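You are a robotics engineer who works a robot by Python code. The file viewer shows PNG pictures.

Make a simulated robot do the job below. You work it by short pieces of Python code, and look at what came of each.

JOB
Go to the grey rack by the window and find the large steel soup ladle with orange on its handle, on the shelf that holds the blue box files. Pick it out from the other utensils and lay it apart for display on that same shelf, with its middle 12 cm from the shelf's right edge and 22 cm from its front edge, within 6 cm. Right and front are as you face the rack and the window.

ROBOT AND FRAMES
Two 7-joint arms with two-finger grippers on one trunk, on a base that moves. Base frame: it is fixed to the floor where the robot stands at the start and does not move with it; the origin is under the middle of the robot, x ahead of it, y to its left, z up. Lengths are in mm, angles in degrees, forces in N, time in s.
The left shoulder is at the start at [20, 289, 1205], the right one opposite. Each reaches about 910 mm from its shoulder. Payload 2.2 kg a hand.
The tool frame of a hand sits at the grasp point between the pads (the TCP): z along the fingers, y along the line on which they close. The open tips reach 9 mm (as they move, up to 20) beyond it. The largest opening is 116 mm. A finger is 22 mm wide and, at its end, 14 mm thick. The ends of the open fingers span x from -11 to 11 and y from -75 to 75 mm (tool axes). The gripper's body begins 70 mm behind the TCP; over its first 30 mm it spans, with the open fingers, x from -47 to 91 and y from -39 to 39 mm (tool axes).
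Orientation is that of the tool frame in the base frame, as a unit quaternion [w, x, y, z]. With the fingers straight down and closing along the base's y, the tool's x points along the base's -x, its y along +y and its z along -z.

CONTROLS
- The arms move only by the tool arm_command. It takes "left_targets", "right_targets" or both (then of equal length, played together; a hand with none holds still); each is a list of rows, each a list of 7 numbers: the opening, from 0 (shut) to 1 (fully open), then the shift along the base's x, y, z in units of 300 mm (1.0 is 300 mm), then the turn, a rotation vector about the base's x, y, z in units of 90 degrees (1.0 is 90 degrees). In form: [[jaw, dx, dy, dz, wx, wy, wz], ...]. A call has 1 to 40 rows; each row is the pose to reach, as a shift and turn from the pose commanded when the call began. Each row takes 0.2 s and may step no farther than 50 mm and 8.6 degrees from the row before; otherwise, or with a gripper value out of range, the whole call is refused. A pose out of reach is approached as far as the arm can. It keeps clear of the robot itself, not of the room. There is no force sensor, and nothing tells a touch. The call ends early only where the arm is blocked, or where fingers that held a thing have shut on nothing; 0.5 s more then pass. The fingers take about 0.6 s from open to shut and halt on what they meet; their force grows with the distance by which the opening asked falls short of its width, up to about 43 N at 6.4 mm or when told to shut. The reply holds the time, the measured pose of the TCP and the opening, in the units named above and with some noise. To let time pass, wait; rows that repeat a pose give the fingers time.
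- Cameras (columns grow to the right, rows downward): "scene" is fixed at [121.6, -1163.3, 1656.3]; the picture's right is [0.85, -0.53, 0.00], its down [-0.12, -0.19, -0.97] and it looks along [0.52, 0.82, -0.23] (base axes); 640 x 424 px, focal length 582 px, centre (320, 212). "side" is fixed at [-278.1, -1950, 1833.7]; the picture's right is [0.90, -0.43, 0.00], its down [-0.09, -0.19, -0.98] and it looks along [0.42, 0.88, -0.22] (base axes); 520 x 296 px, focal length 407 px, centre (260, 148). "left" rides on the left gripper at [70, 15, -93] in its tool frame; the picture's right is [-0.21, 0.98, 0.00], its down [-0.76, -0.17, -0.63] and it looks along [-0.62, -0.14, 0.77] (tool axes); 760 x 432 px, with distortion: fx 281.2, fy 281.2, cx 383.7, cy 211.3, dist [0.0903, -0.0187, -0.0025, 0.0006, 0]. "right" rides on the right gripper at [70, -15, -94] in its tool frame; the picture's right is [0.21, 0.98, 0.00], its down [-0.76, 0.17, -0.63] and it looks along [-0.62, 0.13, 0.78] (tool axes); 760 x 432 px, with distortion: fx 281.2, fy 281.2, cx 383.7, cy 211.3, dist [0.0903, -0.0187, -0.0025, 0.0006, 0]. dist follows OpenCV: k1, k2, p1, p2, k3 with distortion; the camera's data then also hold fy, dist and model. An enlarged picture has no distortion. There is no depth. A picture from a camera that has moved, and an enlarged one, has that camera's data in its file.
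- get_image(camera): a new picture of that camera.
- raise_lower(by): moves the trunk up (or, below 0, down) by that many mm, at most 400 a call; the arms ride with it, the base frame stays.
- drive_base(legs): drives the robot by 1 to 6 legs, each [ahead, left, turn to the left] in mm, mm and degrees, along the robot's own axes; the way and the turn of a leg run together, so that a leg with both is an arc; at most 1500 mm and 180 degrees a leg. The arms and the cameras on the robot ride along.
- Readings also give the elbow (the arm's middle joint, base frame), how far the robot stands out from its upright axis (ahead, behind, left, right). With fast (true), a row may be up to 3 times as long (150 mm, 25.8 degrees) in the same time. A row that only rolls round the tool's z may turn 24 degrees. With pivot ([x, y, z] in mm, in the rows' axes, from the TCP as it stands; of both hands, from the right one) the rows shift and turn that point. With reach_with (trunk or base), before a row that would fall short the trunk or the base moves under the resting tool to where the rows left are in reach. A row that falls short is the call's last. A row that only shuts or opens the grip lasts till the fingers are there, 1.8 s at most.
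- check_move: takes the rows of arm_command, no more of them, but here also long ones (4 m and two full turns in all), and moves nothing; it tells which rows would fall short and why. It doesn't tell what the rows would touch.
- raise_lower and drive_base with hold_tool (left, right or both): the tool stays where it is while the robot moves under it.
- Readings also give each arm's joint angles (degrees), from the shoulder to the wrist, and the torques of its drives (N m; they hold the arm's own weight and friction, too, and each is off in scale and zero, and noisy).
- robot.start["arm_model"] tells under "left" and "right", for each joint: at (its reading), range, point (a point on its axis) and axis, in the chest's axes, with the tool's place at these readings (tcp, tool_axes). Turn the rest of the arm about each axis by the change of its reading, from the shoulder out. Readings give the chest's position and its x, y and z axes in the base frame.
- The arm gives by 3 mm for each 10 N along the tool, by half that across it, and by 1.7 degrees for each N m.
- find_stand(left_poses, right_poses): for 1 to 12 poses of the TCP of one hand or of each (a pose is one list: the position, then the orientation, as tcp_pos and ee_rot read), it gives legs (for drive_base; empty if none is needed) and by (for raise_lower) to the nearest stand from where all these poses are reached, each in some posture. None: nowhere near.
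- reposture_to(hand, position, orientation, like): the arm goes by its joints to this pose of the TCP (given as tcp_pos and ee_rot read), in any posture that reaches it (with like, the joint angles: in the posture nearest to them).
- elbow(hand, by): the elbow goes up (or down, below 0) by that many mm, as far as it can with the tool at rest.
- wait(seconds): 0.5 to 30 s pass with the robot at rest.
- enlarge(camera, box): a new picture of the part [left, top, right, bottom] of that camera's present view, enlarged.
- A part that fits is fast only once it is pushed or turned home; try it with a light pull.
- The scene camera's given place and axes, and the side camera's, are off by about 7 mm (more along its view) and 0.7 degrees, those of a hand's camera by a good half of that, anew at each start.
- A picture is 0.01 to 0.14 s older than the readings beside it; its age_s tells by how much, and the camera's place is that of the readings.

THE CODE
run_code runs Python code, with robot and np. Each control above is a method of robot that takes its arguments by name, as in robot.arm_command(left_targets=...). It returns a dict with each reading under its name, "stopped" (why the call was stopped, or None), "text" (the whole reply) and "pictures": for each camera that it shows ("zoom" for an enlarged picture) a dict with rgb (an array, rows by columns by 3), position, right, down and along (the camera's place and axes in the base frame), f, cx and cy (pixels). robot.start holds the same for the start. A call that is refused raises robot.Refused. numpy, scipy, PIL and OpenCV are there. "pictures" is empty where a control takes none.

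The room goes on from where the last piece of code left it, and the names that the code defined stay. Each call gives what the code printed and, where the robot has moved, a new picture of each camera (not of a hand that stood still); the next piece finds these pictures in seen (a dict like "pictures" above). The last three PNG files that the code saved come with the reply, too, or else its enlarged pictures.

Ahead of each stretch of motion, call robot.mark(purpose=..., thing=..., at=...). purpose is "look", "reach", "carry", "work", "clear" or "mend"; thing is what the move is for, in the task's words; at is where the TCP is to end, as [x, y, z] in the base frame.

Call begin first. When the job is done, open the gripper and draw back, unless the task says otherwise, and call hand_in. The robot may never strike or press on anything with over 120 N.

Request:
begin()

```text
The code runs in /workdir/runs/start0.
clock: 0.0
left_tcp_pos: [460.3, 114.8, 1484.0]
left_ee_rot: [0.0, 0.0, 1.0, 0.0]
left_width: 114.1
left_joint angles: [156.1, -5.0, 30.7, 41.5, -8.8, -114.8, 26.3]
left_joint torques: [19.75, 4.8, 0.3, -7.82, -0.13, -0.01, -0.02]
left_elbow: [188.1, 242.3, 1521.5]
right_tcp_pos: [473.7, -341.6, 1448.5]
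right_ee_rot: [0.0, 0.0, 1.0, 0.001]
right_width: 114.1
right_joint angles: [161.1, 17.3, 24.0, 58.8, -24.3, -108.1, 10.8]
right_joint torques: [13.36, -4.2, 2.99, -7.93, -0.04, -0.08, -0.03]
right_elbow: [160.2, -386.7, 1526.7]
trunk travel left (down, up): [-348.0, 142.0]
robot x, y, heading: [1.4, 1.0, 0.0]
stands out: [521.0, 312.0, 349.0, 460.0]
chest position: [4.7, -2.4, 1203.2]
chest axes: [[1.0, 0.0, -0.0035], [0.0, 1.0, 0.0015], [0.0035, -0.0015, 1.0]]
at 0 s; pictures: scene, right, left, side
```

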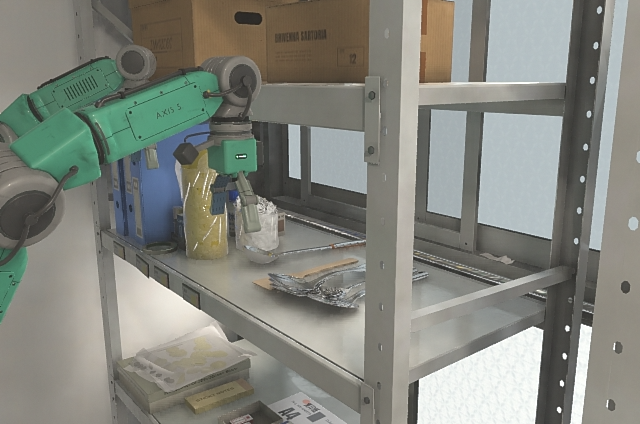

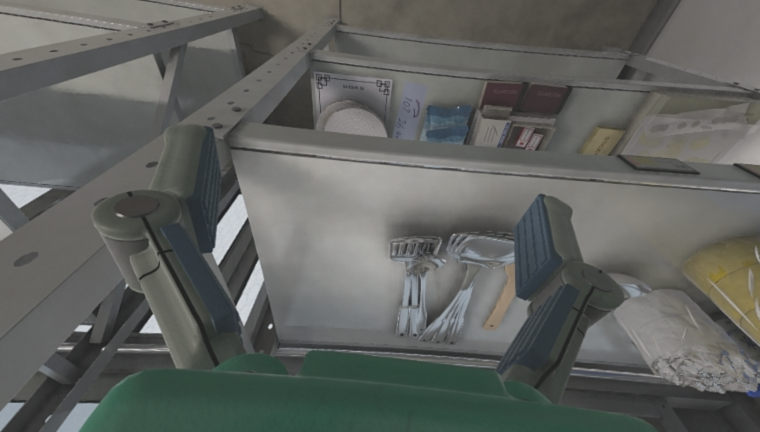

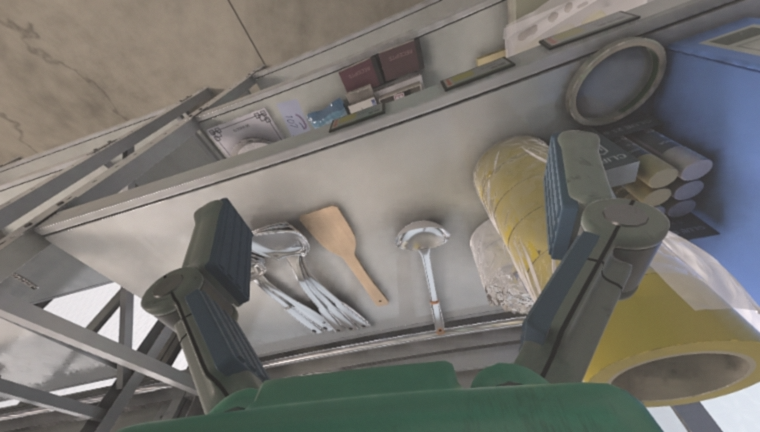

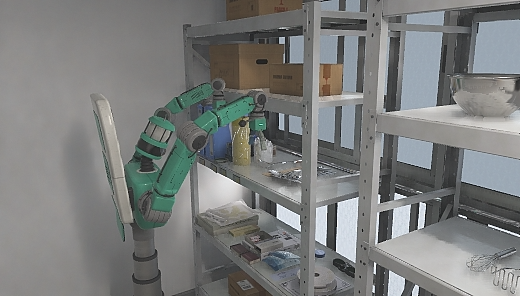

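```python
print(robot.start.keys())
print(robot.start['arm_model'])
for k,p in robot.start['pictures'].items():
    print(k,{a:b for a,b in p.items() if a!='rgb'})
from PIL import Image
z1=robot.enlarge(camera='scene',box=[220,190,440,336])
z2=robot.enlarge(camera='left',box=[340,200,520,350])
z3=robot.enlarge(camera='side',box=[180,110,380,224])
for z in (z1,z2,z3):
    print({a:b for a,b in z['pictures']['zoom'].items() if a!='rgb'}, z['pictures']['zoom']['rgb'].shape)
```

```text
dict_keys(['stopped', 'text', 'clock', 'left_tcp_pos', 'left_ee_rot', 'left_width', 'left_joint angles', 'left_joint torques', 'left_elbow', 'right_tcp_pos', 'right_ee_rot', 'right_width', 'right_joint angles', 'right_joint torques', 'right_elbow', 'trunk travel left (down, up)', 'robot x, y, heading', 'stands out', 'chest position', 'chest axes', 'pictures', 'arm_model'])
{'left': {'at': [156.06, -5.01, 30.67, 41.52, -8.84, -114.84, 26.34], 'range': [[-66.0, 170.0], [-23.0, 147.0], [-147.0, 147.0], [2.0, 144.0], [-164.0, 164.0], [-115.0, 115.0], [-172.0, 172.0]], 'point': [[15.8, 217.4, 0.8], [15.8, 290.4, 0.7], [59.6, 281.0, 100.3], [185.8, 243.1, 320.6], [263.2, 210.1, 394.4], [448.4, 118.3, 491.9], [448.7, 118.2, 436.9]], 'axis': [[0.0, -1.0, 0.0015], [-0.9154, 0.0006, 0.4026], [-0.401, 0.0861, -0.912], [0.4972, 0.8566, -0.1378], [-0.8103, 0.4017, -0.4268], [-0.4437, -0.8962, -0.0011], [-0.0072, 0.0023, 1.0]], 'slides': [False, False, False, False, False, False, False], 'tcp': [449.8, 117.8, 284.3], 'tool_axes': [[-1.0, 0.0, -0.0072], [0.0, 1.0, -0.0023], [0.0072, -0.0023, -1.0]]}, 'right': {'at': [161.09, 17.33, 24.03, 58.84, -24.26, -108.05, 10.83], 'range': [[-66.0, 170.0], [-23.0, 147.0], [-147.0, 147.0], [2.0, 144.0], [-164.0, 164.0], [-115.0, 115.0], [-172.0, 172.0]], 'point': [[15.8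, -213.9, 1.4], [15.8, -286.8, 1.5], [49.2, -319.2, 100.3], [155.5, -382.6, 325.2], [249.2, -377.6, 386.2], [462.2, -336.7, 458.3], [462.5, -336.8, 403.3]], 'axis': [[0.0, -1.0, 0.0015], [0.9472, -0.0005, -0.3207], [0.3061, -0.2965, 0.9046], [-0.2985, 0.8725, 0.387], [0.932, 0.179, 0.3153], [0.1875, -0.9823, 0.0032], [0.0062, -0.002, -1.0]], 'slides': [False, False, False, False, False, False, False], 'tcp': [463.5, -337.1, 250.7], 'tool_axes': [[-1.0, 0.0003, -0.0062], [0.0003, 1.0, -0.002], [0.0062, -0.002, -1.0]]}}
scene {'position': array([  121.6, -1163.3,  1656.3]), 'right': array([ 0.8465, -0.5325,  0.    ]), 'down': array([-0.1214, -0.1929, -0.9737]), 'along': array([ 0.5184,  0.8242, -0.2279]), 'f': 582.5, 'cx': 320.0, 'cy': 212.0, 'age_s': 0.024}
right {'position': array([ 402.5, -357.4, 1542.2]), 'right': array([-2.151e-01,  9.766e-01,  3.000e-04]), 'down': array([0.7567, 0.1665, 0.6324]), 'along': array([ 0.6175,  0.1361, -0.7747]), 'f': 281.2, 'cx': 383.7, 'cy': 211.3, 'fy': 281.2, 'dist': array([ 0.0903, -0.0187, -0.0025,  0.0006,  0.    ]), 'model': 'radial', 'age_s': 0.032}
left {'position': array([ 390.5,  129.2, 1577.5]), 'right': array([2.147e-01, 9.767e-01, 6.000e-04]), 'down': array([ 0.7564, -0.1667,  0.6325]), 'along': array([ 0.6179, -0.1353, -0.7745]), 'f': 281.2, 'cx': 383.7, 'cy': 211.3, 'fy': 281.2, 'dist': array([ 0.0903, -0.0187, -0.0025,  0.0006,  0.    ]), 'model': 'radial', 'age_s': 0.042}
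side {'position': array([ -278.1, -1950. ,  1833.7]), 'right': array([ 0.9007, -0.4345,  0.    ]), 'down': array([-0.0937, -0.1943, -0.9765]), 'along': array([ 0.4242,  0.8795, -0.2157]), 'f': 406.6, 'cx': 260.0, 'cy': 148.0, 'age_s': 0.016}
{'position': array([  121.6, -1163.3,  1656.3]), 'right': array([ 0.8465, -0.5325,  0.    ]), 'down': array([-0.1214, -0.1929, -0.9737]), 'along': array([ 0.5184,  0.8242, -0.2279]), 'f': 1691.5, 'cx': 291.0, 'cy': 63.9, 'age_s': 0.024} (424, 640, 3)
{'position': array([ 390.5,  129.2, 1577.5]), 'right': array([2.147e-01, 9.767e-01, 6.000e-04]), 'down': array([ 0.7564, -0.1667,  0.6325]), 'along': array([ 0.6179, -0.1353, -0.7745]), 'f': 827.9, 'cx': 247.5, 'cy': 33.1, 'age_s': 0.042} (434, 760, 3)
{'position': array([ -278.1, -1950. ,  1833.7]), 'right': array([ 0.9007, -0.4345,  0.    ]), 'down': array([-0.0937, -0.1943, -0.9765]), 'along': array([ 0.4242,  0.8795, -0.2157]), 'f': 1055.8, 'cx': 208.1, 'cy': 98.7, 'age_s': 0.016} (296, 520, 3)
at 0 s; pictures: 002_zoom.png, 003_zoom.png, 004_zoom.png
```

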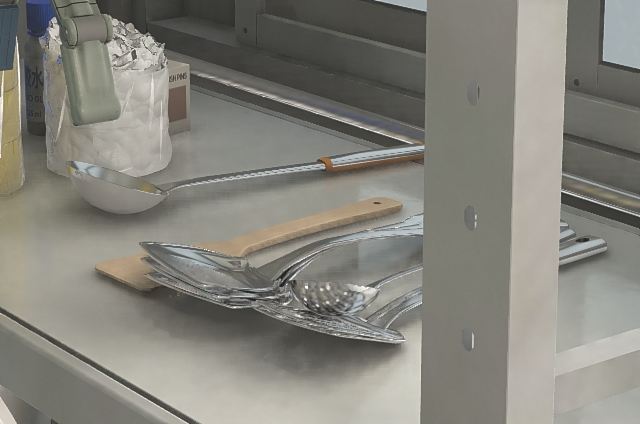

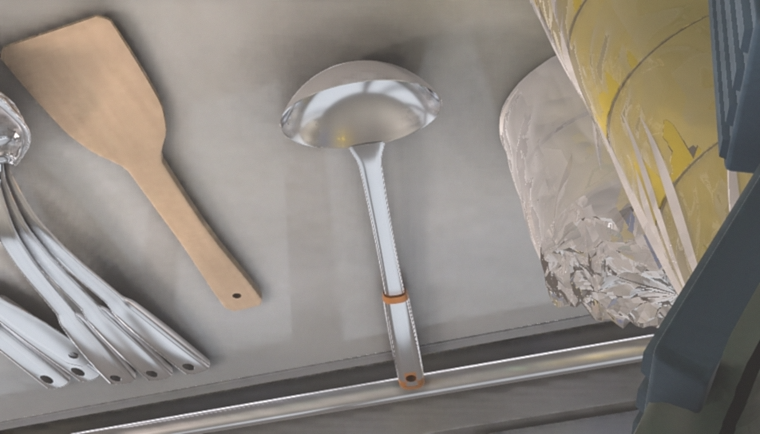

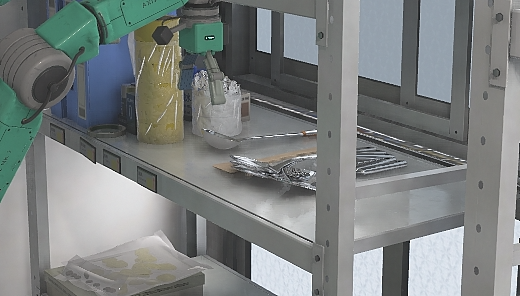

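```python
import cv2
S0=robot.start['pictures']
Z1,Z2,Z3=[z['pictures']['zoom'] for z in (z1,z2,z3)]
def ray(p,u,v):
    if 'dist' in p and p['dist'] is not None:
        K=np.array([[p['f'],0,p['cx']],[0,p.get('fy',p['f']),p['cy']],[0,0,1]])
        q=cv2.undistortPointsIter(np.array([[[u,v]]],float),K,np.array(p['dist']),None,None,(3,100,1e-9))[0,0]
    else:
        q=[(u-p['cx'])/p['f'],(v-p['cy'])/p['f']]
    d=np.array(p['along'])+q[0]*np.array(p['right'])+q[1]*np.array(p['down'])
    return np.array(p['position'],float),d/np.linalg.norm(d)
def tri(*obs):
    A=np.zeros((3,3));b=np.zeros(3);R=[ray(*o) for o in obs]
    for o,d in R:
        M=np.eye(3)-np.outer(d,d);A+=M;b+=M@o
    x=np.linalg.solve(A,b)
    return x.round(1),[round(float(np.linalg.norm(np.cross(x-o,d))),1) for o,d in R]
def onz(p,u,v,z):
    o,d=ray(p,u,v);return (o+d*(z-o[2])/d[2]).round(1)
def onax(p,u,v,ax,val):
    o,d=ray(p,u,v);return (o+d*(val-o[ax])/d[ax]).round(1)
def proj(p,X):
    X=np.atleast_2d(np.array(X,float))-p['position']
    c=np.stack([X@p['right'],X@p['down'],X@p['along']],1)
    K=np.array([[p['f'],0,p['cx']],[0,p.get('fy',p['f']),p['cy']],[0,0,1]])
    return cv2.projectPoints(c,np.zeros(3),np.zeros(3),K,np.array(p.get('dist',np.zeros(5)),float))[0][:,0]
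print('ring',tri((Z1,326,163),(Z2,396,298),(Z3,303,134)))
print('spat hole',tri((Z1,377,202),(Z2,236,295)))
print('neck',tri((Z1,165,187),(Z2,367,148)))
z4=robot.enlarge(camera='scene',box=[300,250,620,424])
z5=robot.enlarge(camera='right',box=[180,80,480,380])
z6=robot.enlarge(camera='left',box=[0,150,260,330])
Z4,Z5,Z6=[z['pictures']['zoom'] for z in (z4,z5,z6)]
```

```text
ring (array([ 968.1,  120.2, 1209.1]), [8.5, 0.7, 7.9])
spat hole (array([ 943.5,   -1.5, 1201.8]), [3.2, 3.2])
neck (array([ 796.6,  119.9, 1206. ]), [1.2, 1.2])
at 0 s; pictures: 005_zoom.png, 006_zoom.png, 007_zoom.png
```

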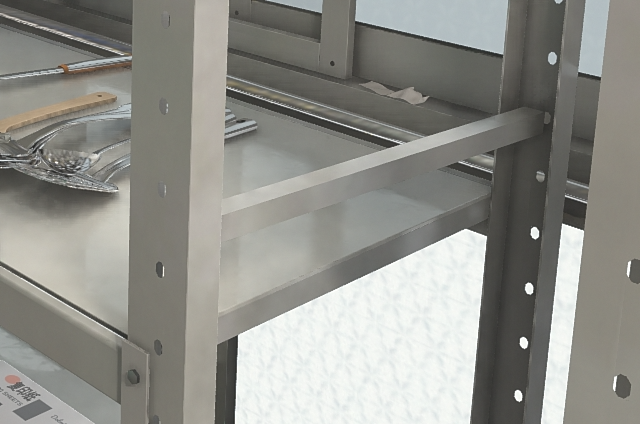

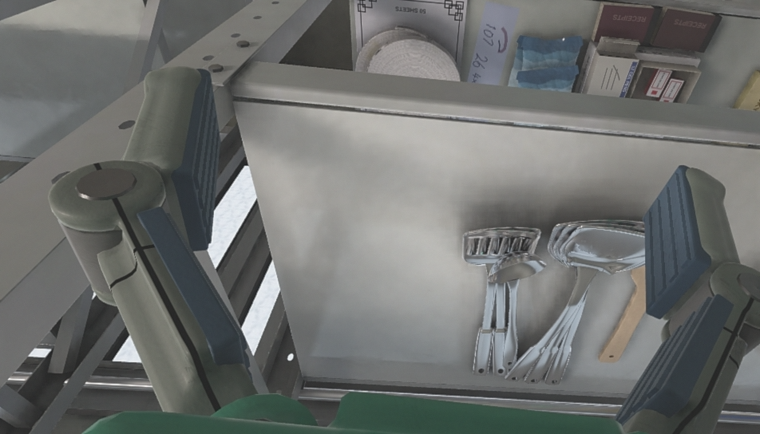

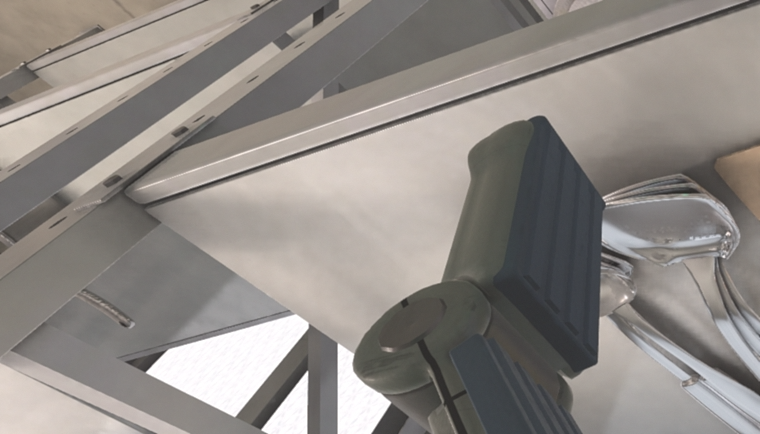

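```python
print('corner',tri((Z5,233,98),(Z6,143,208)))
print('spat hole',tri((Z5,611,355),(Z2,236,295)),tri((Z5,611,355),(Z2,236,295),(Z1,377,202)))
print('spat corner',tri((Z1,97,266),(Z2,103,15)))
for z in (1170,1180,1190):
    print(z)
    print(' R front edge',[onz(Z5,*p,z) for p in [(233,98),(500,123),(758,146)]])
    print(' R front outer',[onz(Z5,*p,z) for p in [(238,83),(500,106),(758,134)]])
    print(' R right edge',[onz(Z5,*p,z) for p in [(233,98),(268,245),(303,378)]])
    print(' R back',[onz(Z5,*p,z) for p in [(303,378),(620,396)]])
    print(' L front',[onz(Z6,*p,z) for p in [(143,208),(450,105),(755,4)]])
    print(' L right',[onz(Z6,*p,z) for p in [(143,208),(300,320)]])
    print(' L back',[onz(Z2,*p,z) for p in [(0,420),(590,317)]])
    print(' scene right edge',[onz(Z4,*p,z) for p in [(220,316),(490,196)]])
    print(' scene front edge',[onz(S0['scene'],*p,z) for p in [(363,380),(113,233)]])
# upper shelf
print('upper shelf front beam', [onax(S0['scene'],*p,0,570) for p in [(364,130),(364,85),(255,121),(255,84)]])
print('side', [onax(S0['side'],*p,0,570) for p in [(303,117),(303,103),(303,205),(303,215)]])
z7=robot.enlarge(camera='scene',box=[80,0,440,238])
z8=robot.enlarge(camera='side',box=[170,50,390,175])
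z9=robot.enlarge(camera='scene',box=[235,215,375,305])
Z7,Z8,Z9=[z['pictures']['zoom'] for z in (z7,z8,z9)]
```

```text
corner (array([ 616. , -513.8, 1203.4]), [3.7, 3.7])
spat hole (array([ 931.9,    1.3, 1211.6]), [1.6, 1.6]) (array([ 941. ,    1.5, 1203.7]), [5.8, 4.0, 5.3])
spat corner (array([ 662.4,  -16.3, 1198.1]), [0.4, 0.4])
1170
 R front edge [array([ 632.3, -528.2, 1170. ]), array([ 603.1, -266.1, 1170. ]), array([ 571.1,    8.8, 1170. ])]
 R front outer [array([ 614.9, -521.8, 1170. ]), array([ 584.7, -271.5, 1170. ]), array([ 5.581e+02, -1.000e+00,  1.170e+03])]
 R right edge [array([ 632.3, -528.2, 1170. ]), array([ 840. , -507.6, 1170. ]), array([1189.1, -466.8, 1170. ])]
 R back [array([1189.1, -466.8, 1170. ]), array([1130.7,  129. , 1170. ])]
 L front [array([ 640.9, -574.8, 1170. ]), array([ 603.5, -265.5, 1170. ]), array([ 574.8,  -21.8, 1170. ])]
 L right [array([ 640.9, -574.8, 1170. ]), array([ 794.5, -563.3, 1170. ])]
 L back [array([1162.1, -300.5, 1170. ]), array([1096.8,  283.9, 1170. ])]
 scene right edge [array([ 730.7, -481.7, 1170. ]), array([1145.7, -435.8, 1170. ])]
 scene front edge [array([ 643.4, -466.2, 1170. ]), array([ 515.8,  697.7, 1170. ])]
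1180
 R front edge [array([ 626.1, -523.6, 1180. ]), array([ 597.7, -268.5, 1180. ]), array([ 5.666e+02, -1.000e+00,  1.180e+03])]
 R front outer [array([ 609.2, -517.4, 1180. ]), array([ 579.8, -273.8, 1180. ]), array([ 553.9,  -10.6, 1180. ])]
 R right edge [array([ 626.1, -523.6, 1180. ]), array([ 828.2, -503.5, 1180. ]), array([1168. , -463.9, 1180. ])]
 R back [array([1168. , -463.9, 1180. ]), array([1111.2,  115.9, 1180. ])]
 L front [array([ 634.7, -557.5, 1180. ]), array([ 598.2, -255.8, 1180. ]), array([ 570.3,  -18.1, 1180. ])]
 L right [array([ 634.7, -557.5, 1180. ]), array([ 784.6, -546.3, 1180. ])]
 L back [array([1143.2, -289.9, 1180. ]), array([1079.5,  280.1, 1180. ])]
 scene right edge [array([ 718.2, -495.8, 1180. ]), array([1124.7, -450.7, 1180. ])]
 scene front edge [array([ 632.7, -480.5, 1180. ]), array([ 507.7,  659.4, 1180. ])]
1190
 R front edge [array([ 620., -519., 1190.]), array([ 592.3, -271. , 1190. ]), array([ 562. ,  -10.9, 1190. ])]
 R front outer [array([ 603.5, -512.9, 1190. ]), array([ 574.9, -276.1, 1190. ]), array([ 549.7,  -20.2, 1190. ])]
 R right edge [array([ 620., -519., 1190.]), array([ 816.5, -499.5, 1190. ]), array([1146.9, -461. , 1190. ])]
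 R back [array([1146.9, -461. , 1190. ]), array([1091.6,  102.8, 1190. ])]
 L front [array([ 628.6, -540.2, 1190. ]), array([ 593. , -246.1, 1190. ]), array([ 565.8,  -14.4, 1190. ])]
 L right [array([ 628.6, -540.2, 1190. ]), array([ 774.7, -529.3, 1190. ])]
 L back [array([1124.3, -279.4, 1190. ]), array([1062.2,  276.3, 1190. ])]
 scene right edge [array([ 705.6, -509.8, 1190. ]), array([1103.6, -465.7, 1190. ])]
 scene front edge [array([ 622. , -494.9, 1190. ]), array([ 499.6,  621.2, 1190. ])]
upper shelf front beam [array([ 570. , -556.5, 1588.4]), array([ 570. , -554.9, 1644.8]), array([ 570. , -238.2, 1579.6]), array([ 570. , -241.8, 1642.4])]
side [array([ 570. , -583.7, 1606.2]), array([ 570. , -581.3, 1661.4]), array([ 570. , -599.4, 1243.1]), array([ 570. , -601.3, 1200. ])]
at 0 s; pictures: 008_zoom.png, 009_zoom.png, 010_zoom.png
```

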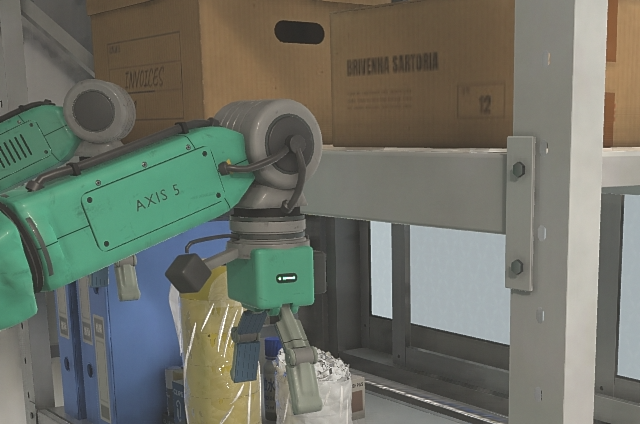

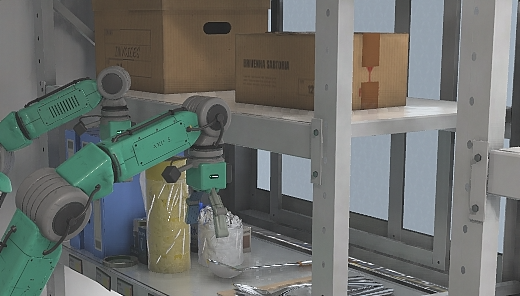

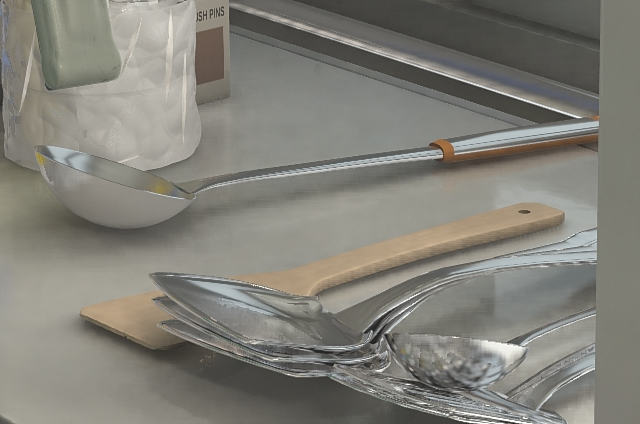

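```python
from scipy.spatial.transform import Rotation as Ro
R0=Ro.from_quat([0,1,0,0])
def ori(tilt,yaw): return Ro.from_euler('z',yaw,degrees=True)*Ro.from_euler('y',-tilt,degrees=True)*R0
def wq(R):
    q=R.as_quat();return [float(q[3]),float(q[0]),float(q[1]),float(q[2])]
print(ori(20,0).as_matrix().round(2))
P=[[870,120,1215]+wq(ori(20,0)),[870,120,1290]+wq(ori(20,0)),[790,-372,1290]+wq(ori(20,6)),[790,-372,1215]+wq(ori(20,6))]
for kw in ({'left_poses':P},{'right_poses':P},{'left_poses':P[:2]},{'right_poses':P[:2]}):
    try:
        r=robot.find_stand(**kw);print(list(kw),r['text'])
    except Exception as e: print(e)
za=robot.enlarge(camera='right',box=[560,0,760,114])
zb=robot.enlarge(camera='side',box=[0,150,260,296])
zc=robot.enlarge(camera='right',box=[560,220,760,410])
ZA,ZB,ZC=[z['pictures']['zoom'] for z in (za,zb,zc)]
print('wall',[onz(S0['right'],*p,0) for p in [(630,50),(660,0)]])
print('ladle end',onz(Z2,412,390,1205),'bowl',onz(Z2,281,128,1225),onz(Z2,441,108,1225),onz(Z2,358,80,1238))
```

```text
[[-0.94  0.    0.34]
 [ 0.    1.    0.  ]
 [-0.34  0.   -0.94]]
['left_poses'] legs: [[300.0, -375.0, 0.0]]
by: 100.0
['right_poses'] legs: [[225.0, 150.0, 0.0], [0.0, 0.0, 15.0]]
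by: 100.0
['left_poses'] legs: [[225.0, -75.0, 0.0], [0.0, 0.0, -15.0]]
by: 0.0
['right_poses'] legs: [[225.0, 150.0, 0.0], [0.0, 0.0, 15.0]]
by: 100.0
wall [array([456.5, 814.5,   0. ]), array([280.1, 793.2,   0. ])]
ladle end [1123.   119.5 1205. ] bowl [ 748.7   71.5 1225. ] [ 752.5  167.5 1225. ] [ 707.4  122.6 1238. ]
at 0 s; pictures: scene, side, 015_zoom.png, 016_zoom.png, 017_zoom.png
```

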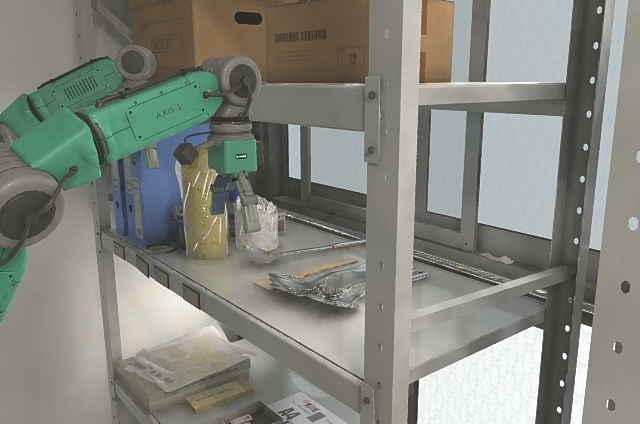

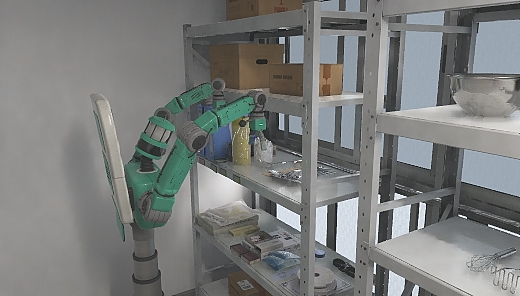

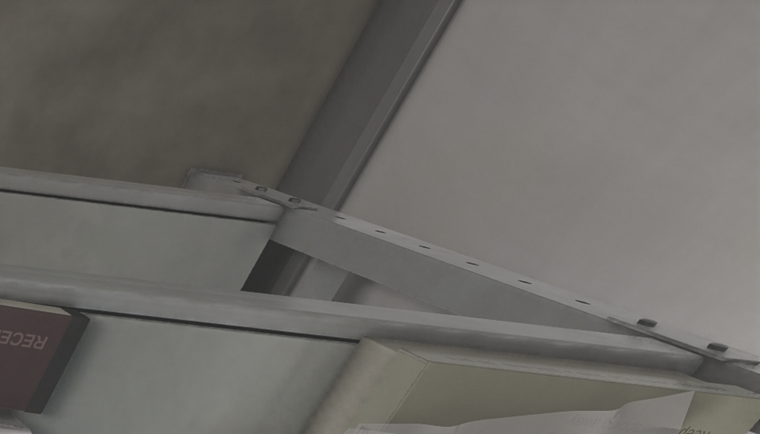

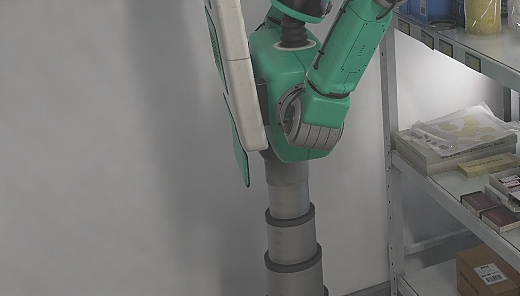

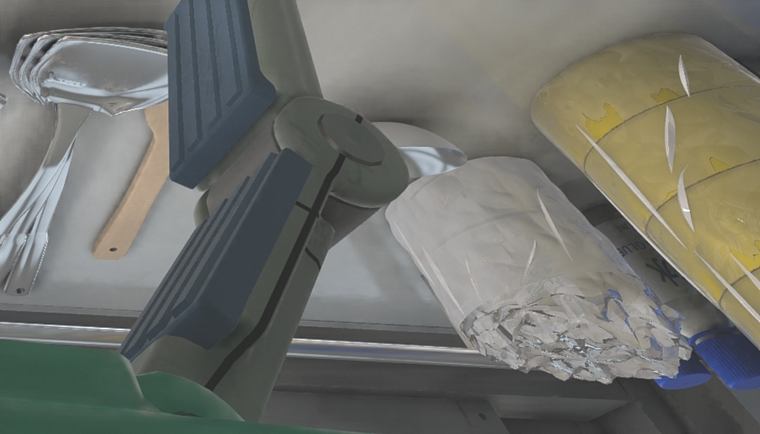

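```python
AM=robot.start['arm_model']
def chest(r): return np.array(r['chest position']),np.array(r['chest axes']).T
cp,cR=chest(robot.start)
for h in ('left','right'):
    pts=np.array(AM[h]['point'])@cR.T+cp; ax=np.array(AM[h]['axis'])@cR.T
    print(h,'wrist',pts[5].round(1),'tcp',(cR@AM[h]['tcp']+cp).round(1),[proj(Z7,pts[5]+s*ax[5]).round(0) for s in (0,40,55)],[proj(Z8,pts[5]+s*ax[5]).round(0) for s in (0,40,55)])
T=np.array(robot.start['right_tcp_pos'])
print('tips',proj(Z7,[T+[sx,sy,-9] for sy in (-72,-58,58,72) for sx in (-11,11)]).round(0))
print('cam',proj(Z7,S0['right']['position']))
th=np.radians(6.3);N=np.array([np.cos(th),np.sin(th),0]);Tt=np.array([-np.sin(th),np.cos(th),0])
def onn(p,u,v,val):
    o,d=ray(p,u,v);return (o+d*(val-o@N)/(d@N)).round(1)
for nv in (535,545):
    print(nv,'beam bottom',[onn(Z7,*p,nv) for p in [(505,233),(305,214)]],'top',[onn(Z7,*p,nv) for p in [(505,152),(325,149)]])
    print(' side beam bottom',[onn(Z8,*p,nv) for p in [(311,138),(235,127)]])
    print(' shelf beam top',[onn(Z4,*p,nv) for p in [(122,347),(0,274)]])
print('turner tip',tri((Z9,150,274),(Z6,690,194)))
print('skimmer',tri((Z9,455,345),(Z5,516,268)))
print('yellow base',[onz(S0['left'],*p,1197) for p in [(473,178),(490,146),(520,135)]],[onz(ZC,*p,1197) for p in [(531,110),(590,55),(680,32)]])
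print('white base',[onz(Z2,*p,1197) for p in [(499,120),(520,78),(556,56)]],[onz(ZC,*p,1197) for p in [(386,215),(420,178),(510,157)]],[onz(Z9,*p,1195) for p in [(200,140),(100,180),(5,155)]])
r=robot.check_move(right_targets=[[0.5,0.2,0.5,-0.5,0,-25/90,0]]);print(r['text']);print(r.keys())
```

```text
left wrist [ 454.8  115.2 1693.7] tcp [ 455.5  115.  1486.1] [array([[ 88., 102.]]), array([[ 80., 101.]]), array([[ 77., 100.]])] [array([[107.,  83.]]), array([[105.,  85.]]), array([[104.,  85.]])]
right wrist [ 468.5 -339.8 1659.4] tcp [ 469.1 -339.9 1451.8] [array([[252., 131.]]), array([[280., 131.]]), array([[291., 130.]])] [array([[198., 116.]]), array([[211., 118.]]), array([[216., 119.]])]
tips [[291. 408.]
 [316. 404.]
 [284. 404.]
 [308. 400.]
 [231. 377.]
 [253. 374.]
 [225. 374.]
 [248. 371.]]
cam [[189.63063851 279.69828994]]
535 beam bottom [array([ 595.8, -521.7, 1583. ]), array([ 564.3, -236.3, 1580.8])] top [array([ 595.7, -520.2, 1643.5]), array([ 568.5, -274.3, 1643.1])]
 side beam bottom [array([ 596.6, -528.4, 1633.5]), array([ 570.3, -290.5, 1630.4])]
 shelf beam top [array([ 596.2, -524.6, 1202.7]), array([ 579.3, -371.6, 1202.5])]
545 beam bottom [array([ 604.6, -509.9, 1581.7]), array([ 572.5, -219.2, 1579.4])] top [array([ 604.4, -508.3, 1643.3]), array([ 576.8, -257.9, 1642.9])]
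 side beam bottom [array([ 605.1, -514.5, 1631.5]), array([ 578.6, -274.3, 1628.4])]
 shelf beam top [array([ 604.9, -512.8, 1194.3]), array([ 587.7, -356.9, 1194.1])]
turner tip (array([ 664.7,  -88.4, 1239.3]), [0.9, 0.9])
skimmer (array([ 759.5, -205.3, 1220.7]), [0.7, 0.7])
yellow base [array([ 658.3,  214.9, 1197. ]), array([ 608.2,  239.1, 1197. ]), array([ 600.7,  278.7, 1197. ])] [array([ 693.8,  243.2, 1197. ]), array([ 633.4,  234.5, 1197. ]), array([ 600.8,  276. , 1197. ])]
white base [array([ 800.3,  206.5, 1197. ]), array([ 765.6,  220.3, 1197. ]), array([ 751.9,  241.8, 1197. ])] [array([ 846.5,  235.3, 1197. ]), array([ 790.1,  224. , 1197. ]), array([ 748.2,  275.8, 1197. ])] [array([ 861.1,  230.2, 1195. ]), array([ 772.3,  188. , 1195. ]), array([ 746.3,  264.4, 1195. ])]
every row is in reach
dict_keys(['stopped', 'text', 'every row is in reach', 'pictures'])
at 0 s; pictures: scene, side
```

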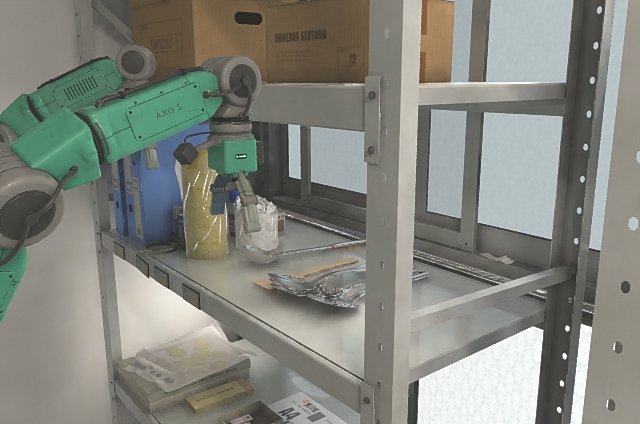

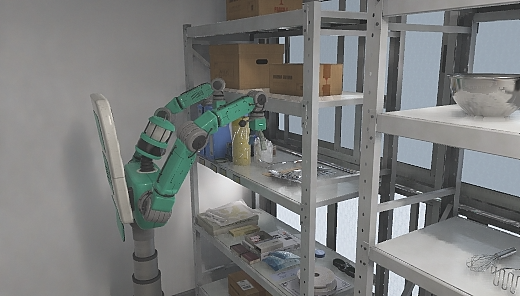

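```python
def fk(h,q):
    m=AM[h];P=np.array(m['point'],float);A=np.array(m['axis'],float);A/=np.linalg.norm(A,axis=1)[:,None]
    t=np.array(m['tcp'],float);R=np.array(m['tool_axes'],float).T
    for i in range(7):
        M=Ro.from_rotvec(A[i]*np.radians(q[i]-m['at'][i])).as_matrix()
        P[i+1:]=(P[i+1:]-P[i])@M.T+P[i];A[i+1:]=A[i+1:]@M.T;t=M@(t-P[i])+P[i];R=M@R
    return t,R,P,A
def ik(h,q,p,R,cp,cR):
    q=np.array(q,float);p=cR.T@(np.array(p)-cp);R=cR.T@R.as_matrix();rg=np.array(AM[h]['range'])
    for it in range(200):
        t,Rc,P,A=fk(h,q)
        e=np.r_[(p-t)/300,Ro.from_matrix(R@Rc.T).as_rotvec()]
        if np.linalg.norm(e)<1e-3:break
        J=np.r_[np.cross(A,t-P).T/300,A.T]
        dq=J.T@np.linalg.solve(J@J.T+1e-3*np.eye(6),e)
        q=np.clip(q+np.degrees(dq)*0.5,rg[:,0],rg[:,1])
    return q,np.linalg.norm(e),P@cR.T+cp
q=robot.start['right_joint angles'];dz=-80
B=np.array([60,90]);psi=42
p0=T+[0,0,dz]
for s in np.linspace(0,1,11):
    c=np.array([B[0]*s+4,B[1]*s,1203+dz]);R=Ro.from_euler('z',psi*s,degrees=True).as_matrix()
    q,e,P=ik('right',q,p0,ori(0,0),c,R)
print(q.round(0),round(e,3),P[1].round(0),P[3].round(0),P[5].round(0))
W=[(p0,0,0),([560,-230,1300],22,0),([720,-30,1295],24,0),([880,120,1280],24,0),([880,120,1220],24,0),([880,120,1290],24,0),([830,-130,1290],24,3),([800,-372,1290],24,6),([800,-372,1220],24,6)]
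for a,b in zip(W[:-1],W[1:]):
    for s in np.linspace(0,1,8):
        q,e,P=ik('right',q,np.array(a[0])*(1-s)+np.array(b[0])*s,ori(a[1]*(1-s)+b[1]*s,a[2]*(1-s)+b[2]*s),c,R)
    print(b,q.round(0),round(e,3),P[3].round(0),P[5].round(0))
```

```text
[ 170.   70.   82.   73.  -51. -115.   84.] 1.271 [ 268. -113. 1125.] [ 512. -338. 1275.] [ 599. -283. 1597.]
([560, -230, 1300], 22, 0) [ 170.   81.   85.  108.  -67. -115.   72.] 0.737 [ 518. -365. 1208.] [ 496. -217. 1511.]
([720, -30, 1295], 24, 0) [ 164.   62.   54.   95.  -80. -110.   63.] 0.001 [ 528. -295. 1305.] [ 635.  -30. 1485.]
([880, 120, 1280], 24, 0) [134.  34.  56.  44. -78. -94.  43.] 0.001 [ 566.  -87. 1334.] [ 795.  120. 1470.]
([880, 120, 1220], 24, 0) [134.  40.  55.  58. -79. -89.  51.] 0.001 [ 579. -121. 1316.] [ 796.  120. 1410.]
([880, 120, 1290], 24, 0) [134.  32.  56.  41. -77. -95.  42.] 0.001 [ 563.  -79. 1336.] [ 796.  120. 1479.]
([830, -130, 1290], 24, 3) [ 162.   66.   51.   74.  -90. -106.   35.] 0.001 [ 536. -307. 1280.] [ 746. -134. 1480.]
([800, -372, 1290], 24, 6) [ 170.   82.   72.   62. -120. -115.   -2.] 0.179 [ 523. -361. 1205.] [ 721. -376. 1478.]
([800, -372, 1220], 24, 6) [ 143.   93.   98.   74. -120. -115.    1.] 0.162 [ 516. -380. 1139.] [ 715. -381. 1411.]
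at 0 s; pictures: none, as the robot has not moved
```

```python
from scipy.optimize import least_squares
def ikb(h,q0,p,R,cp,cR,w=0.002):
    p=cR.T@(np.array(p)-cp);R=cR.T@R.as_matrix();rg=np.array(AM[h]['range']);q0=np.clip(q0,rg[:,0]+.01,rg[:,1]-.01)
    def f(q):
        t,Rc,P,A=fk(h,q)
        return np.r_[(p-t),300*Ro.from_matrix(R@Rc.T).as_rotvec(),w*10*(q-q0)]
    s=least_squares(f,q0,bounds=(rg[:,0],rg[:,1]),max_nfev=40)
    return s.x,np.linalg.norm(s.fun[:6]),fk(h,s.x)[2]@cR.T+cp
def sim(B,psi,pre,preyaw,tl=24,dz=0):
    print('stand',B,psi,dz)
    q=np.array(robot.start['right_joint angles']);c=np.array([4,0,1203.+dz]);R=np.eye(3)
    for s in np.linspace(0,1,5):
        q,e,P=ikb('right',q,(T+[0,0,dz])*(1-s)+np.array(pre)*s,ori(tl*s,preyaw*s),c,R)
    print(' pre',q.round(0),round(e,1),P[3].round(0),P[5].round(0))
    R=Ro.from_euler('z',psi,degrees=True).as_matrix();c=np.array([B[0]+4,B[1],1203.+dz])
    p1=R@pre+[B[0],B[1],0];print(' after',p1.round(0))
    W=[(p1,tl,preyaw+psi),([880,120,1280],tl,0),([880,120,1220],tl,0),([880,120,1285],tl,0),([830,-130,1285],tl,3),([800,-372,1285],tl,6),([800,-372,1220],tl,6),([780,-365,1300],tl,6),([560,-330,1310],tl,6)]
    for a,b in zip(W[:-1],W[1:]):
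        for s in np.linspace(0,1,5)[1:]:
            q,e,P=ikb('right',q,np.array(a[0])*(1-s)+np.array(b[0])*s,ori(a[1]*(1-s)+b[1]*s,a[2]*(1-s)+b[2]*s),c,R)
        print(' ',b,q.round(0),round(e,1),P[3].round(0),P[5].round(0))
sim((70,115),36,[450,-390,1300],-15)
sim((160,195),12,[490,-300,1300],0)
sim((140,190),18,[490,-320,1300],0)
```

```text
stand (70, 115) 36 0
 pre [170.  49.  35. 109. -64. -79.  53.] 0.0 [  88. -551. 1448.] [ 368. -368. 1490.]
 after [ 663.   64. 1300.]
  ([880, 120, 1280], 24, 0) [137.  30.  36.  58. -61. -77.  47.] 0.0 [ 545. -102. 1427.] [ 796.  120. 1470.]
  ([880, 120, 1220], 24, 0) [136.  33.  34.  66. -64. -70.  52.] 0.0 [ 554. -116. 1414.] [ 796.  120. 1410.]
  ([880, 120, 1285], 24, 0) [137.  30.  36.  57. -61. -77.  46.] 0.0 [ 545. -101. 1427.] [ 796.  120. 1475.]
  ([830, -130, 1285], 24, 3) [170.  63.  25.  85. -79. -86.  38.] 0.0 [ 489. -330. 1376.] [ 746. -134. 1475.]
  ([800, -372, 1285], 24, 6) [ 170.   90.   62.   73. -112. -115.    3.] 0.0 [ 485. -391. 1229.] [ 716. -381. 1475.]
  ([800, -372, 1220], 24, 6) [ 169.   99.   62.   81. -116. -113.    3.] 0.0 [ 476. -397. 1172.] [ 716. -381. 1410.]
  ([780, -365, 1300], 24, 6) [  84.   93.  147.   78. -108. -115.    6.] 7.1 [ 469. -403. 1232.] [ 692. -374. 1483.]
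  ([560, -330, 1310], 24, 6) [  86.  123.  147.  114.  -74. -115.   27.] 2.8 [ 293. -469. 1245.] [ 476. -340. 1497.]
stand (160, 195) 12 0
 pre [170.  28.  25. 104. -43. -59.  33.] 0.0 [ 103. -447. 1522.] [ 406. -300. 1490.]
 after [ 702.    3. 1300.]
  ([880, 120, 1280], 24, 0) [137.   6.  30.  56. -37. -68.  35.] 0.0 [ 504.  -49. 1454.] [ 796.  120. 1470.]
  ([880, 120, 1220], 24, 0) [136.   7.  28.  64. -39. -59.  39.] 0.0 [ 509.  -55. 1449.] [ 796.  120. 1410.]
  ([880, 120, 1285], 24, 0) [137.   6.  30.  55. -37. -68.  35.] 0.0 [ 504.  -48. 1454.] [ 796.  120. 1475.]
  ([830, -130, 1285], 24, 3) [156.  34.  19.  80. -46. -63.  21.] 0.0 [ 425. -241. 1476.] [ 746. -134. 1475.]
  ([800, -372, 1285], 24, 6) [164.  53.  11.  65. -51. -74.  -8.] 0.0 [ 387. -345. 1411.] [ 716. -381. 1475.]
  ([800, -372, 1220], 24, 6) [166.  58.   7.  73. -55. -67.  -5.] 0.0 [ 380. -364. 1389.] [ 716. -381. 1410.]
  ([780, -365, 1300], 24, 6) [170.  53.   9.  69. -52. -75.  -6.] 0.0 [ 367. -350. 1417.] [ 696. -374. 1490.]
  ([560, -330, 1310], 24, 6) [  85.   98.  147.  110.  -78. -115.   22.] 8.3 [ 281. -444. 1234.] [ 473. -341. 1492.]
stand (140, 190) 18 0
 pre [170.  31.  25. 104. -46. -61.  33.] 0.0 [ 102. -465. 1513.] [ 406. -320. 1490.]
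 after [ 705.   37. 1300.]
  ([880, 120, 1280], 24, 0) [139.  12.  27.  59. -40. -67.  37.] 0.0 [ 509.  -58. 1459.] [ 796.  120. 1470.]
  ([880, 120, 1220], 24, 0) [138.  13.  25.  67. -42. -59.  42.] 0.0 [ 515.  -63. 1453.] [ 796.  120. 1410.]
  ([880, 120, 1285], 24, 0) [139.  12.  27.  58. -40. -68.  37.] 0.0 [ 508.  -57. 1460.] [ 796.  120. 1475.]
  ([830, -130, 1285], 24, 3) [162.  39.  14.  82. -50. -65.  23.] 0.0 [ 430. -252. 1469.] [ 746. -134. 1475.]
  ([800, -372, 1285], 24, 6) [170.  67.  23.  67. -72. -86.  -2.] 0.0 [ 401. -374. 1353.] [ 716. -381. 1475.]
  ([800, -372, 1220], 24, 6) [170.  76.  26.  75. -82. -85.   2.] 0.0 [ 398. -398. 1297.] [ 716. -381. 1410.]
  ([780, -365, 1300], 24, 6) [170.  71.  33.  70. -80. -93.   2.] 0.0 [ 398. -386. 1331.] [ 696. -374. 1490.]
  ([560, -330, 1310], 24, 6) [  85.  106.  147.  110.  -76. -115.   21.] 5.0 [ 279. -440. 1238.] [ 474. -340. 1495.]
at 0 s; pictures: none, as the robot has not moved
```

```python
sim((160,165),8,[500,-280,1300],0)
sim((150,165),8,[500,-280,1300],0,tl=26)
q=np.array(robot.start['left_joint angles']);TL=np.array(robot.start['left_tcp_pos'])
for tgt in ([270,200,1400],[260,240,1350],[270,200,1484]):
    q=np.array(robot.start['left_joint angles'])
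    for s in np.linspace(0,1,6):
        q,e,P=ikb('left',q,TL*(1-s)+np.array(tgt)*s,ori(0,0),np.array([4,0,1203.]),np.eye(3))
    print(tgt,q.round(0),e,P[3].round(0),P[5].round(0))
print(robot.find_stand(right_poses=[[880,120,1285]+wq(ori(25,0)),[800,-372,1285]+wq(ori(25,6))])['text'])
zd=robot.enlarge(camera='left',box=[385,210,465,340]);ZD=zd['pictures']['zoom']
ze=robot.enlarge(camera='side',box=[240,145,330,196]);ZE=ze['pictures']['zoom']
zf=robot.enlarge(camera='scene',box=[160,40,290,220]);ZF=zf['pictures']['zoom']
```

```text
stand (160, 165) 8 0
 pre [170.  21.  21. 102. -36. -55.  30.] 0.0 [ 107. -408. 1538.] [ 416. -280. 1490.]
 after [ 694.  -43. 1300.]
  ([880, 120, 1280], 24, 0) [132.  -4.  27.  42. -29. -72.  31.] 0.0 [ 499.  -35. 1425.] [ 796.  120. 1470.]
  ([880, 120, 1220], 24, 0) [132.  -3.  26.  52. -31. -62.  35.] 0.0 [ 500.  -43. 1426.] [ 796.  120. 1410.]
  ([880, 120, 1285], 24, 0) [131.  -5.  27.  40. -29. -73.  30.] 0.0 [ 499.  -33. 1424.] [ 796.  120. 1475.]
  ([830, -130, 1285], 24, 3) [152.  24.  19.  76. -37. -60.  18.] 0.0 [ 422. -228. 1488.] [ 746. -134. 1475.]
  ([800, -372, 1285], 24, 6) [157.  45.  12.  65. -42. -69.  -8.] 0.0 [ 382. -349. 1435.] [ 716. -381. 1475.]
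  ([800, -372, 1220], 24, 6) [157.  48.   9.  74. -46. -61.  -5.] 0.0 [ 379. -365. 1420.] [ 716. -381. 1410.]
  ([780, -365, 1300], 24, 6) [162.  45.  10.  69. -43. -70.  -6.] 0.0 [ 362. -352. 1444.] [ 696. -374. 1490.]
  ([560, -330, 1310], 24, 6) [ 170.   87.   62.  111.  -77. -115.   28.] 0.2 [ 293. -472. 1250.] [ 476. -339. 1500.]
stand (150, 165) 8 0
 pre [170.  24.  23. 104. -40. -55.  33.] 0.0 [ 106. -420. 1533.] [ 409. -280. 1487.]
 after [ 684.  -43. 1300.]
  ([880, 120, 1280], 26, 0) [130.  -4.  30.  40. -33. -71.  32.] 0.0 [ 494.  -37. 1419.] [ 789.  120. 1467.]
  ([880, 120, 1220], 26, 0) [130.  -2.  28.  52. -35. -61.  36.] 0.0 [ 496.  -47. 1420.] [ 789.  120. 1407.]
  ([880, 120, 1285], 26, 0) [130.  -4.  30.  39. -33. -72.  31.] 0.0 [ 494.  -36. 1419.] [ 789.  120. 1472.]
  ([830, -130, 1285], 26, 3) [150.  26.  22.  75. -41. -59.  20.] 0.0 [ 417. -236. 1481.] [ 739. -135. 1472.]
  ([800, -372, 1285], 26, 6) [156.  47.  16.  65. -46. -68.  -7.] 0.0 [ 376. -355. 1426.] [ 709. -382. 1472.]
  ([800, -372, 1220], 26, 6) [156.  50.  12.  73. -49. -60.  -4.] 0.0 [ 372. -372. 1409.] [ 709. -382. 1407.]
  ([780, -365, 1300], 26, 6) [161.  47.  14.  69. -47. -69.  -5.] 0.0 [ 356. -360. 1435.] [ 689. -375. 1487.]
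  ([560, -330, 1310], 26, 6) [ 170.   87.   61.  111.  -79. -113.   27.] 0.0 [ 283. -472. 1249.] [ 469. -340. 1497.]
[270, 200, 1400] [ 170.   34.   61.  103.  -25. -101.   58.] 0.0022571549052413688 [  89.  469. 1515.] [ 270.  200. 1608.]
[260, 240, 1350] [170.  43.  60. 115. -29. -98.  60.] 0.0023333533900827346 [  84.  518. 1482.] [ 260.  240. 1558.]
[270, 200, 1484] [ 170.   28.   63.   86.  -23. -114.   55.] 0.0021956731908035786 [  91.  436. 1531.] [ 270.  200. 1692.]
legs: [[225.0, 150.0, 0.0], [0.0, 0.0, 15.0]]
by: 100.0
at 0 s; pictures: scene, side, 022_zoom.png, 023_zoom.png, 024_zoom.png
```

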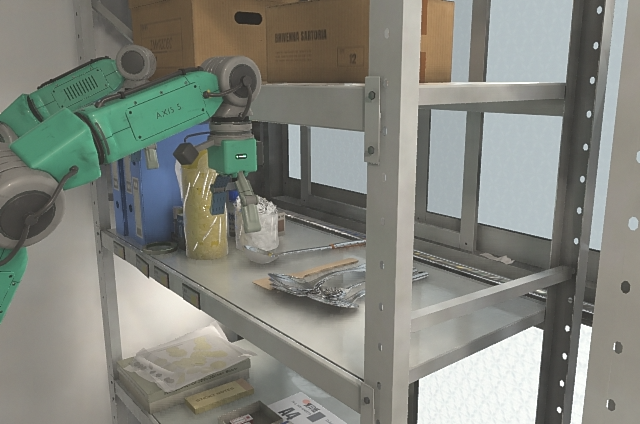

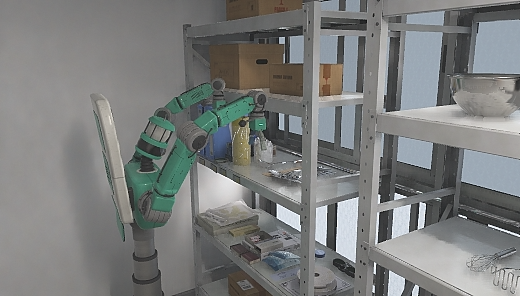

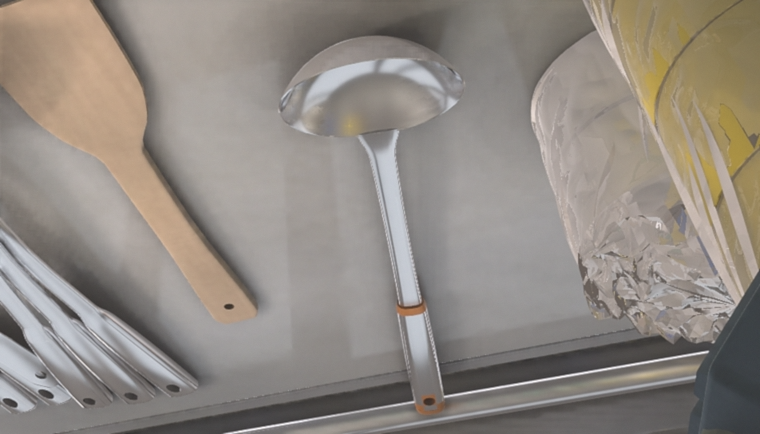

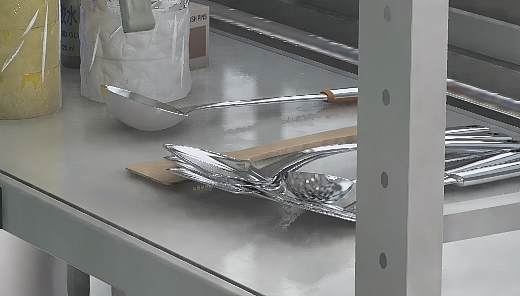

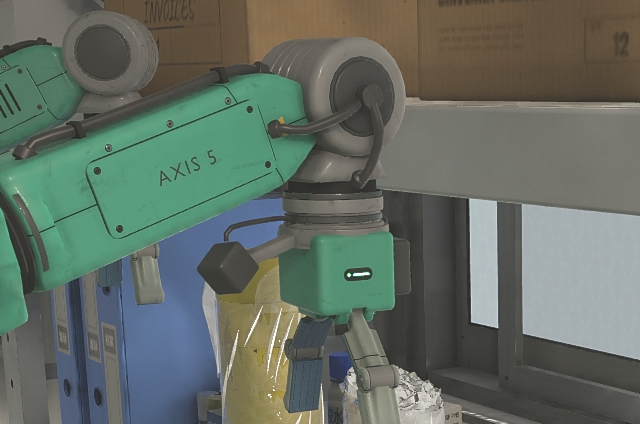

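```python
def ease(n,r=0.3):
    t=np.linspace(0,1,2001);v=np.minimum(1,np.minimum(t,1-t)/r);v=v*v*(3-2*v)+0.08
    s=np.cumsum(v);s=(s-s[0])/(s[-1]-s[0]);return np.interp(np.arange(1,n+1)/n,t,s)
def row(j,dp,rv=(0,0,0)): return [float(j)]+[float(x)/300 for x in dp]+[float(x)/90 for x in rv]
pre=np.array([500,-280,1300.]);lt=np.array([265,130,1400.])
ss=ease(8)
rr=[row(1-0.58*s,(pre-T)*s,(0,-25*s,0)) for s in ss]
ll=[row(1,(lt-TL)*s) for s in ss]
c=robot.check_move(left_targets=ll,right_targets=rr);print(c['text'])
if 'every row is in reach' in c['text']:
    robot.mark(purpose='reach',thing='large steel soup ladle with orange on its handle',at=pre.tolist())
    r=robot.arm_command(left_targets=ll,right_targets=rr);print(r['text'])
```

```text
every row is in reach
clock: 3.3
left_tcp_pos: [262.1, 131.0, 1400.9]
left_ee_rot: [0.0, 0.0, 1.0, 0.001]
left_width: 114.1
left_joint angles: [169.3, 25.3, 64.2, 100.5, -20.7, -97.5, 62.4]
left_joint torques: [9.41, 0.43, 2.86, -7.88, -0.11, -0.12, -0.03]
left_elbow: [95.3, 418.9, 1537.3]
right_tcp_pos: [500.3, -278.3, 1301.6]
right_ee_rot: [0.216, 0.002, 0.976, 0.001]
right_width: 46.4
right_joint angles: [170.1, 23.4, 24.1, 103.3, -39.6, -56.4, 33.3]
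right_joint torques: [11.54, -4.11, 4.88, -8.69, -0.34, 0.37, 0.0]
right_elbow: [105.7, -420.1, 1532.6]
left joints allow a turn about the tool's z of: [260.0, -110.0]
right joints allow a turn about the tool's z of: [130.0, -220.0]
trunk travel left (down, up): [-348.0, 142.0]
robot x, y, heading: [1.4, 1.0, 0.0]
stands out: [519.0, 313.0, 494.0, 499.0]
chest position: [4.1, -0.7, 1203.5]
chest axes: [[1.0, 0.0, -0.0022], [0.0, 1.0, 0.0005], [0.0022, -0.0005, 1.0]]
at 3 s; pictures: scene, right, left, side
```

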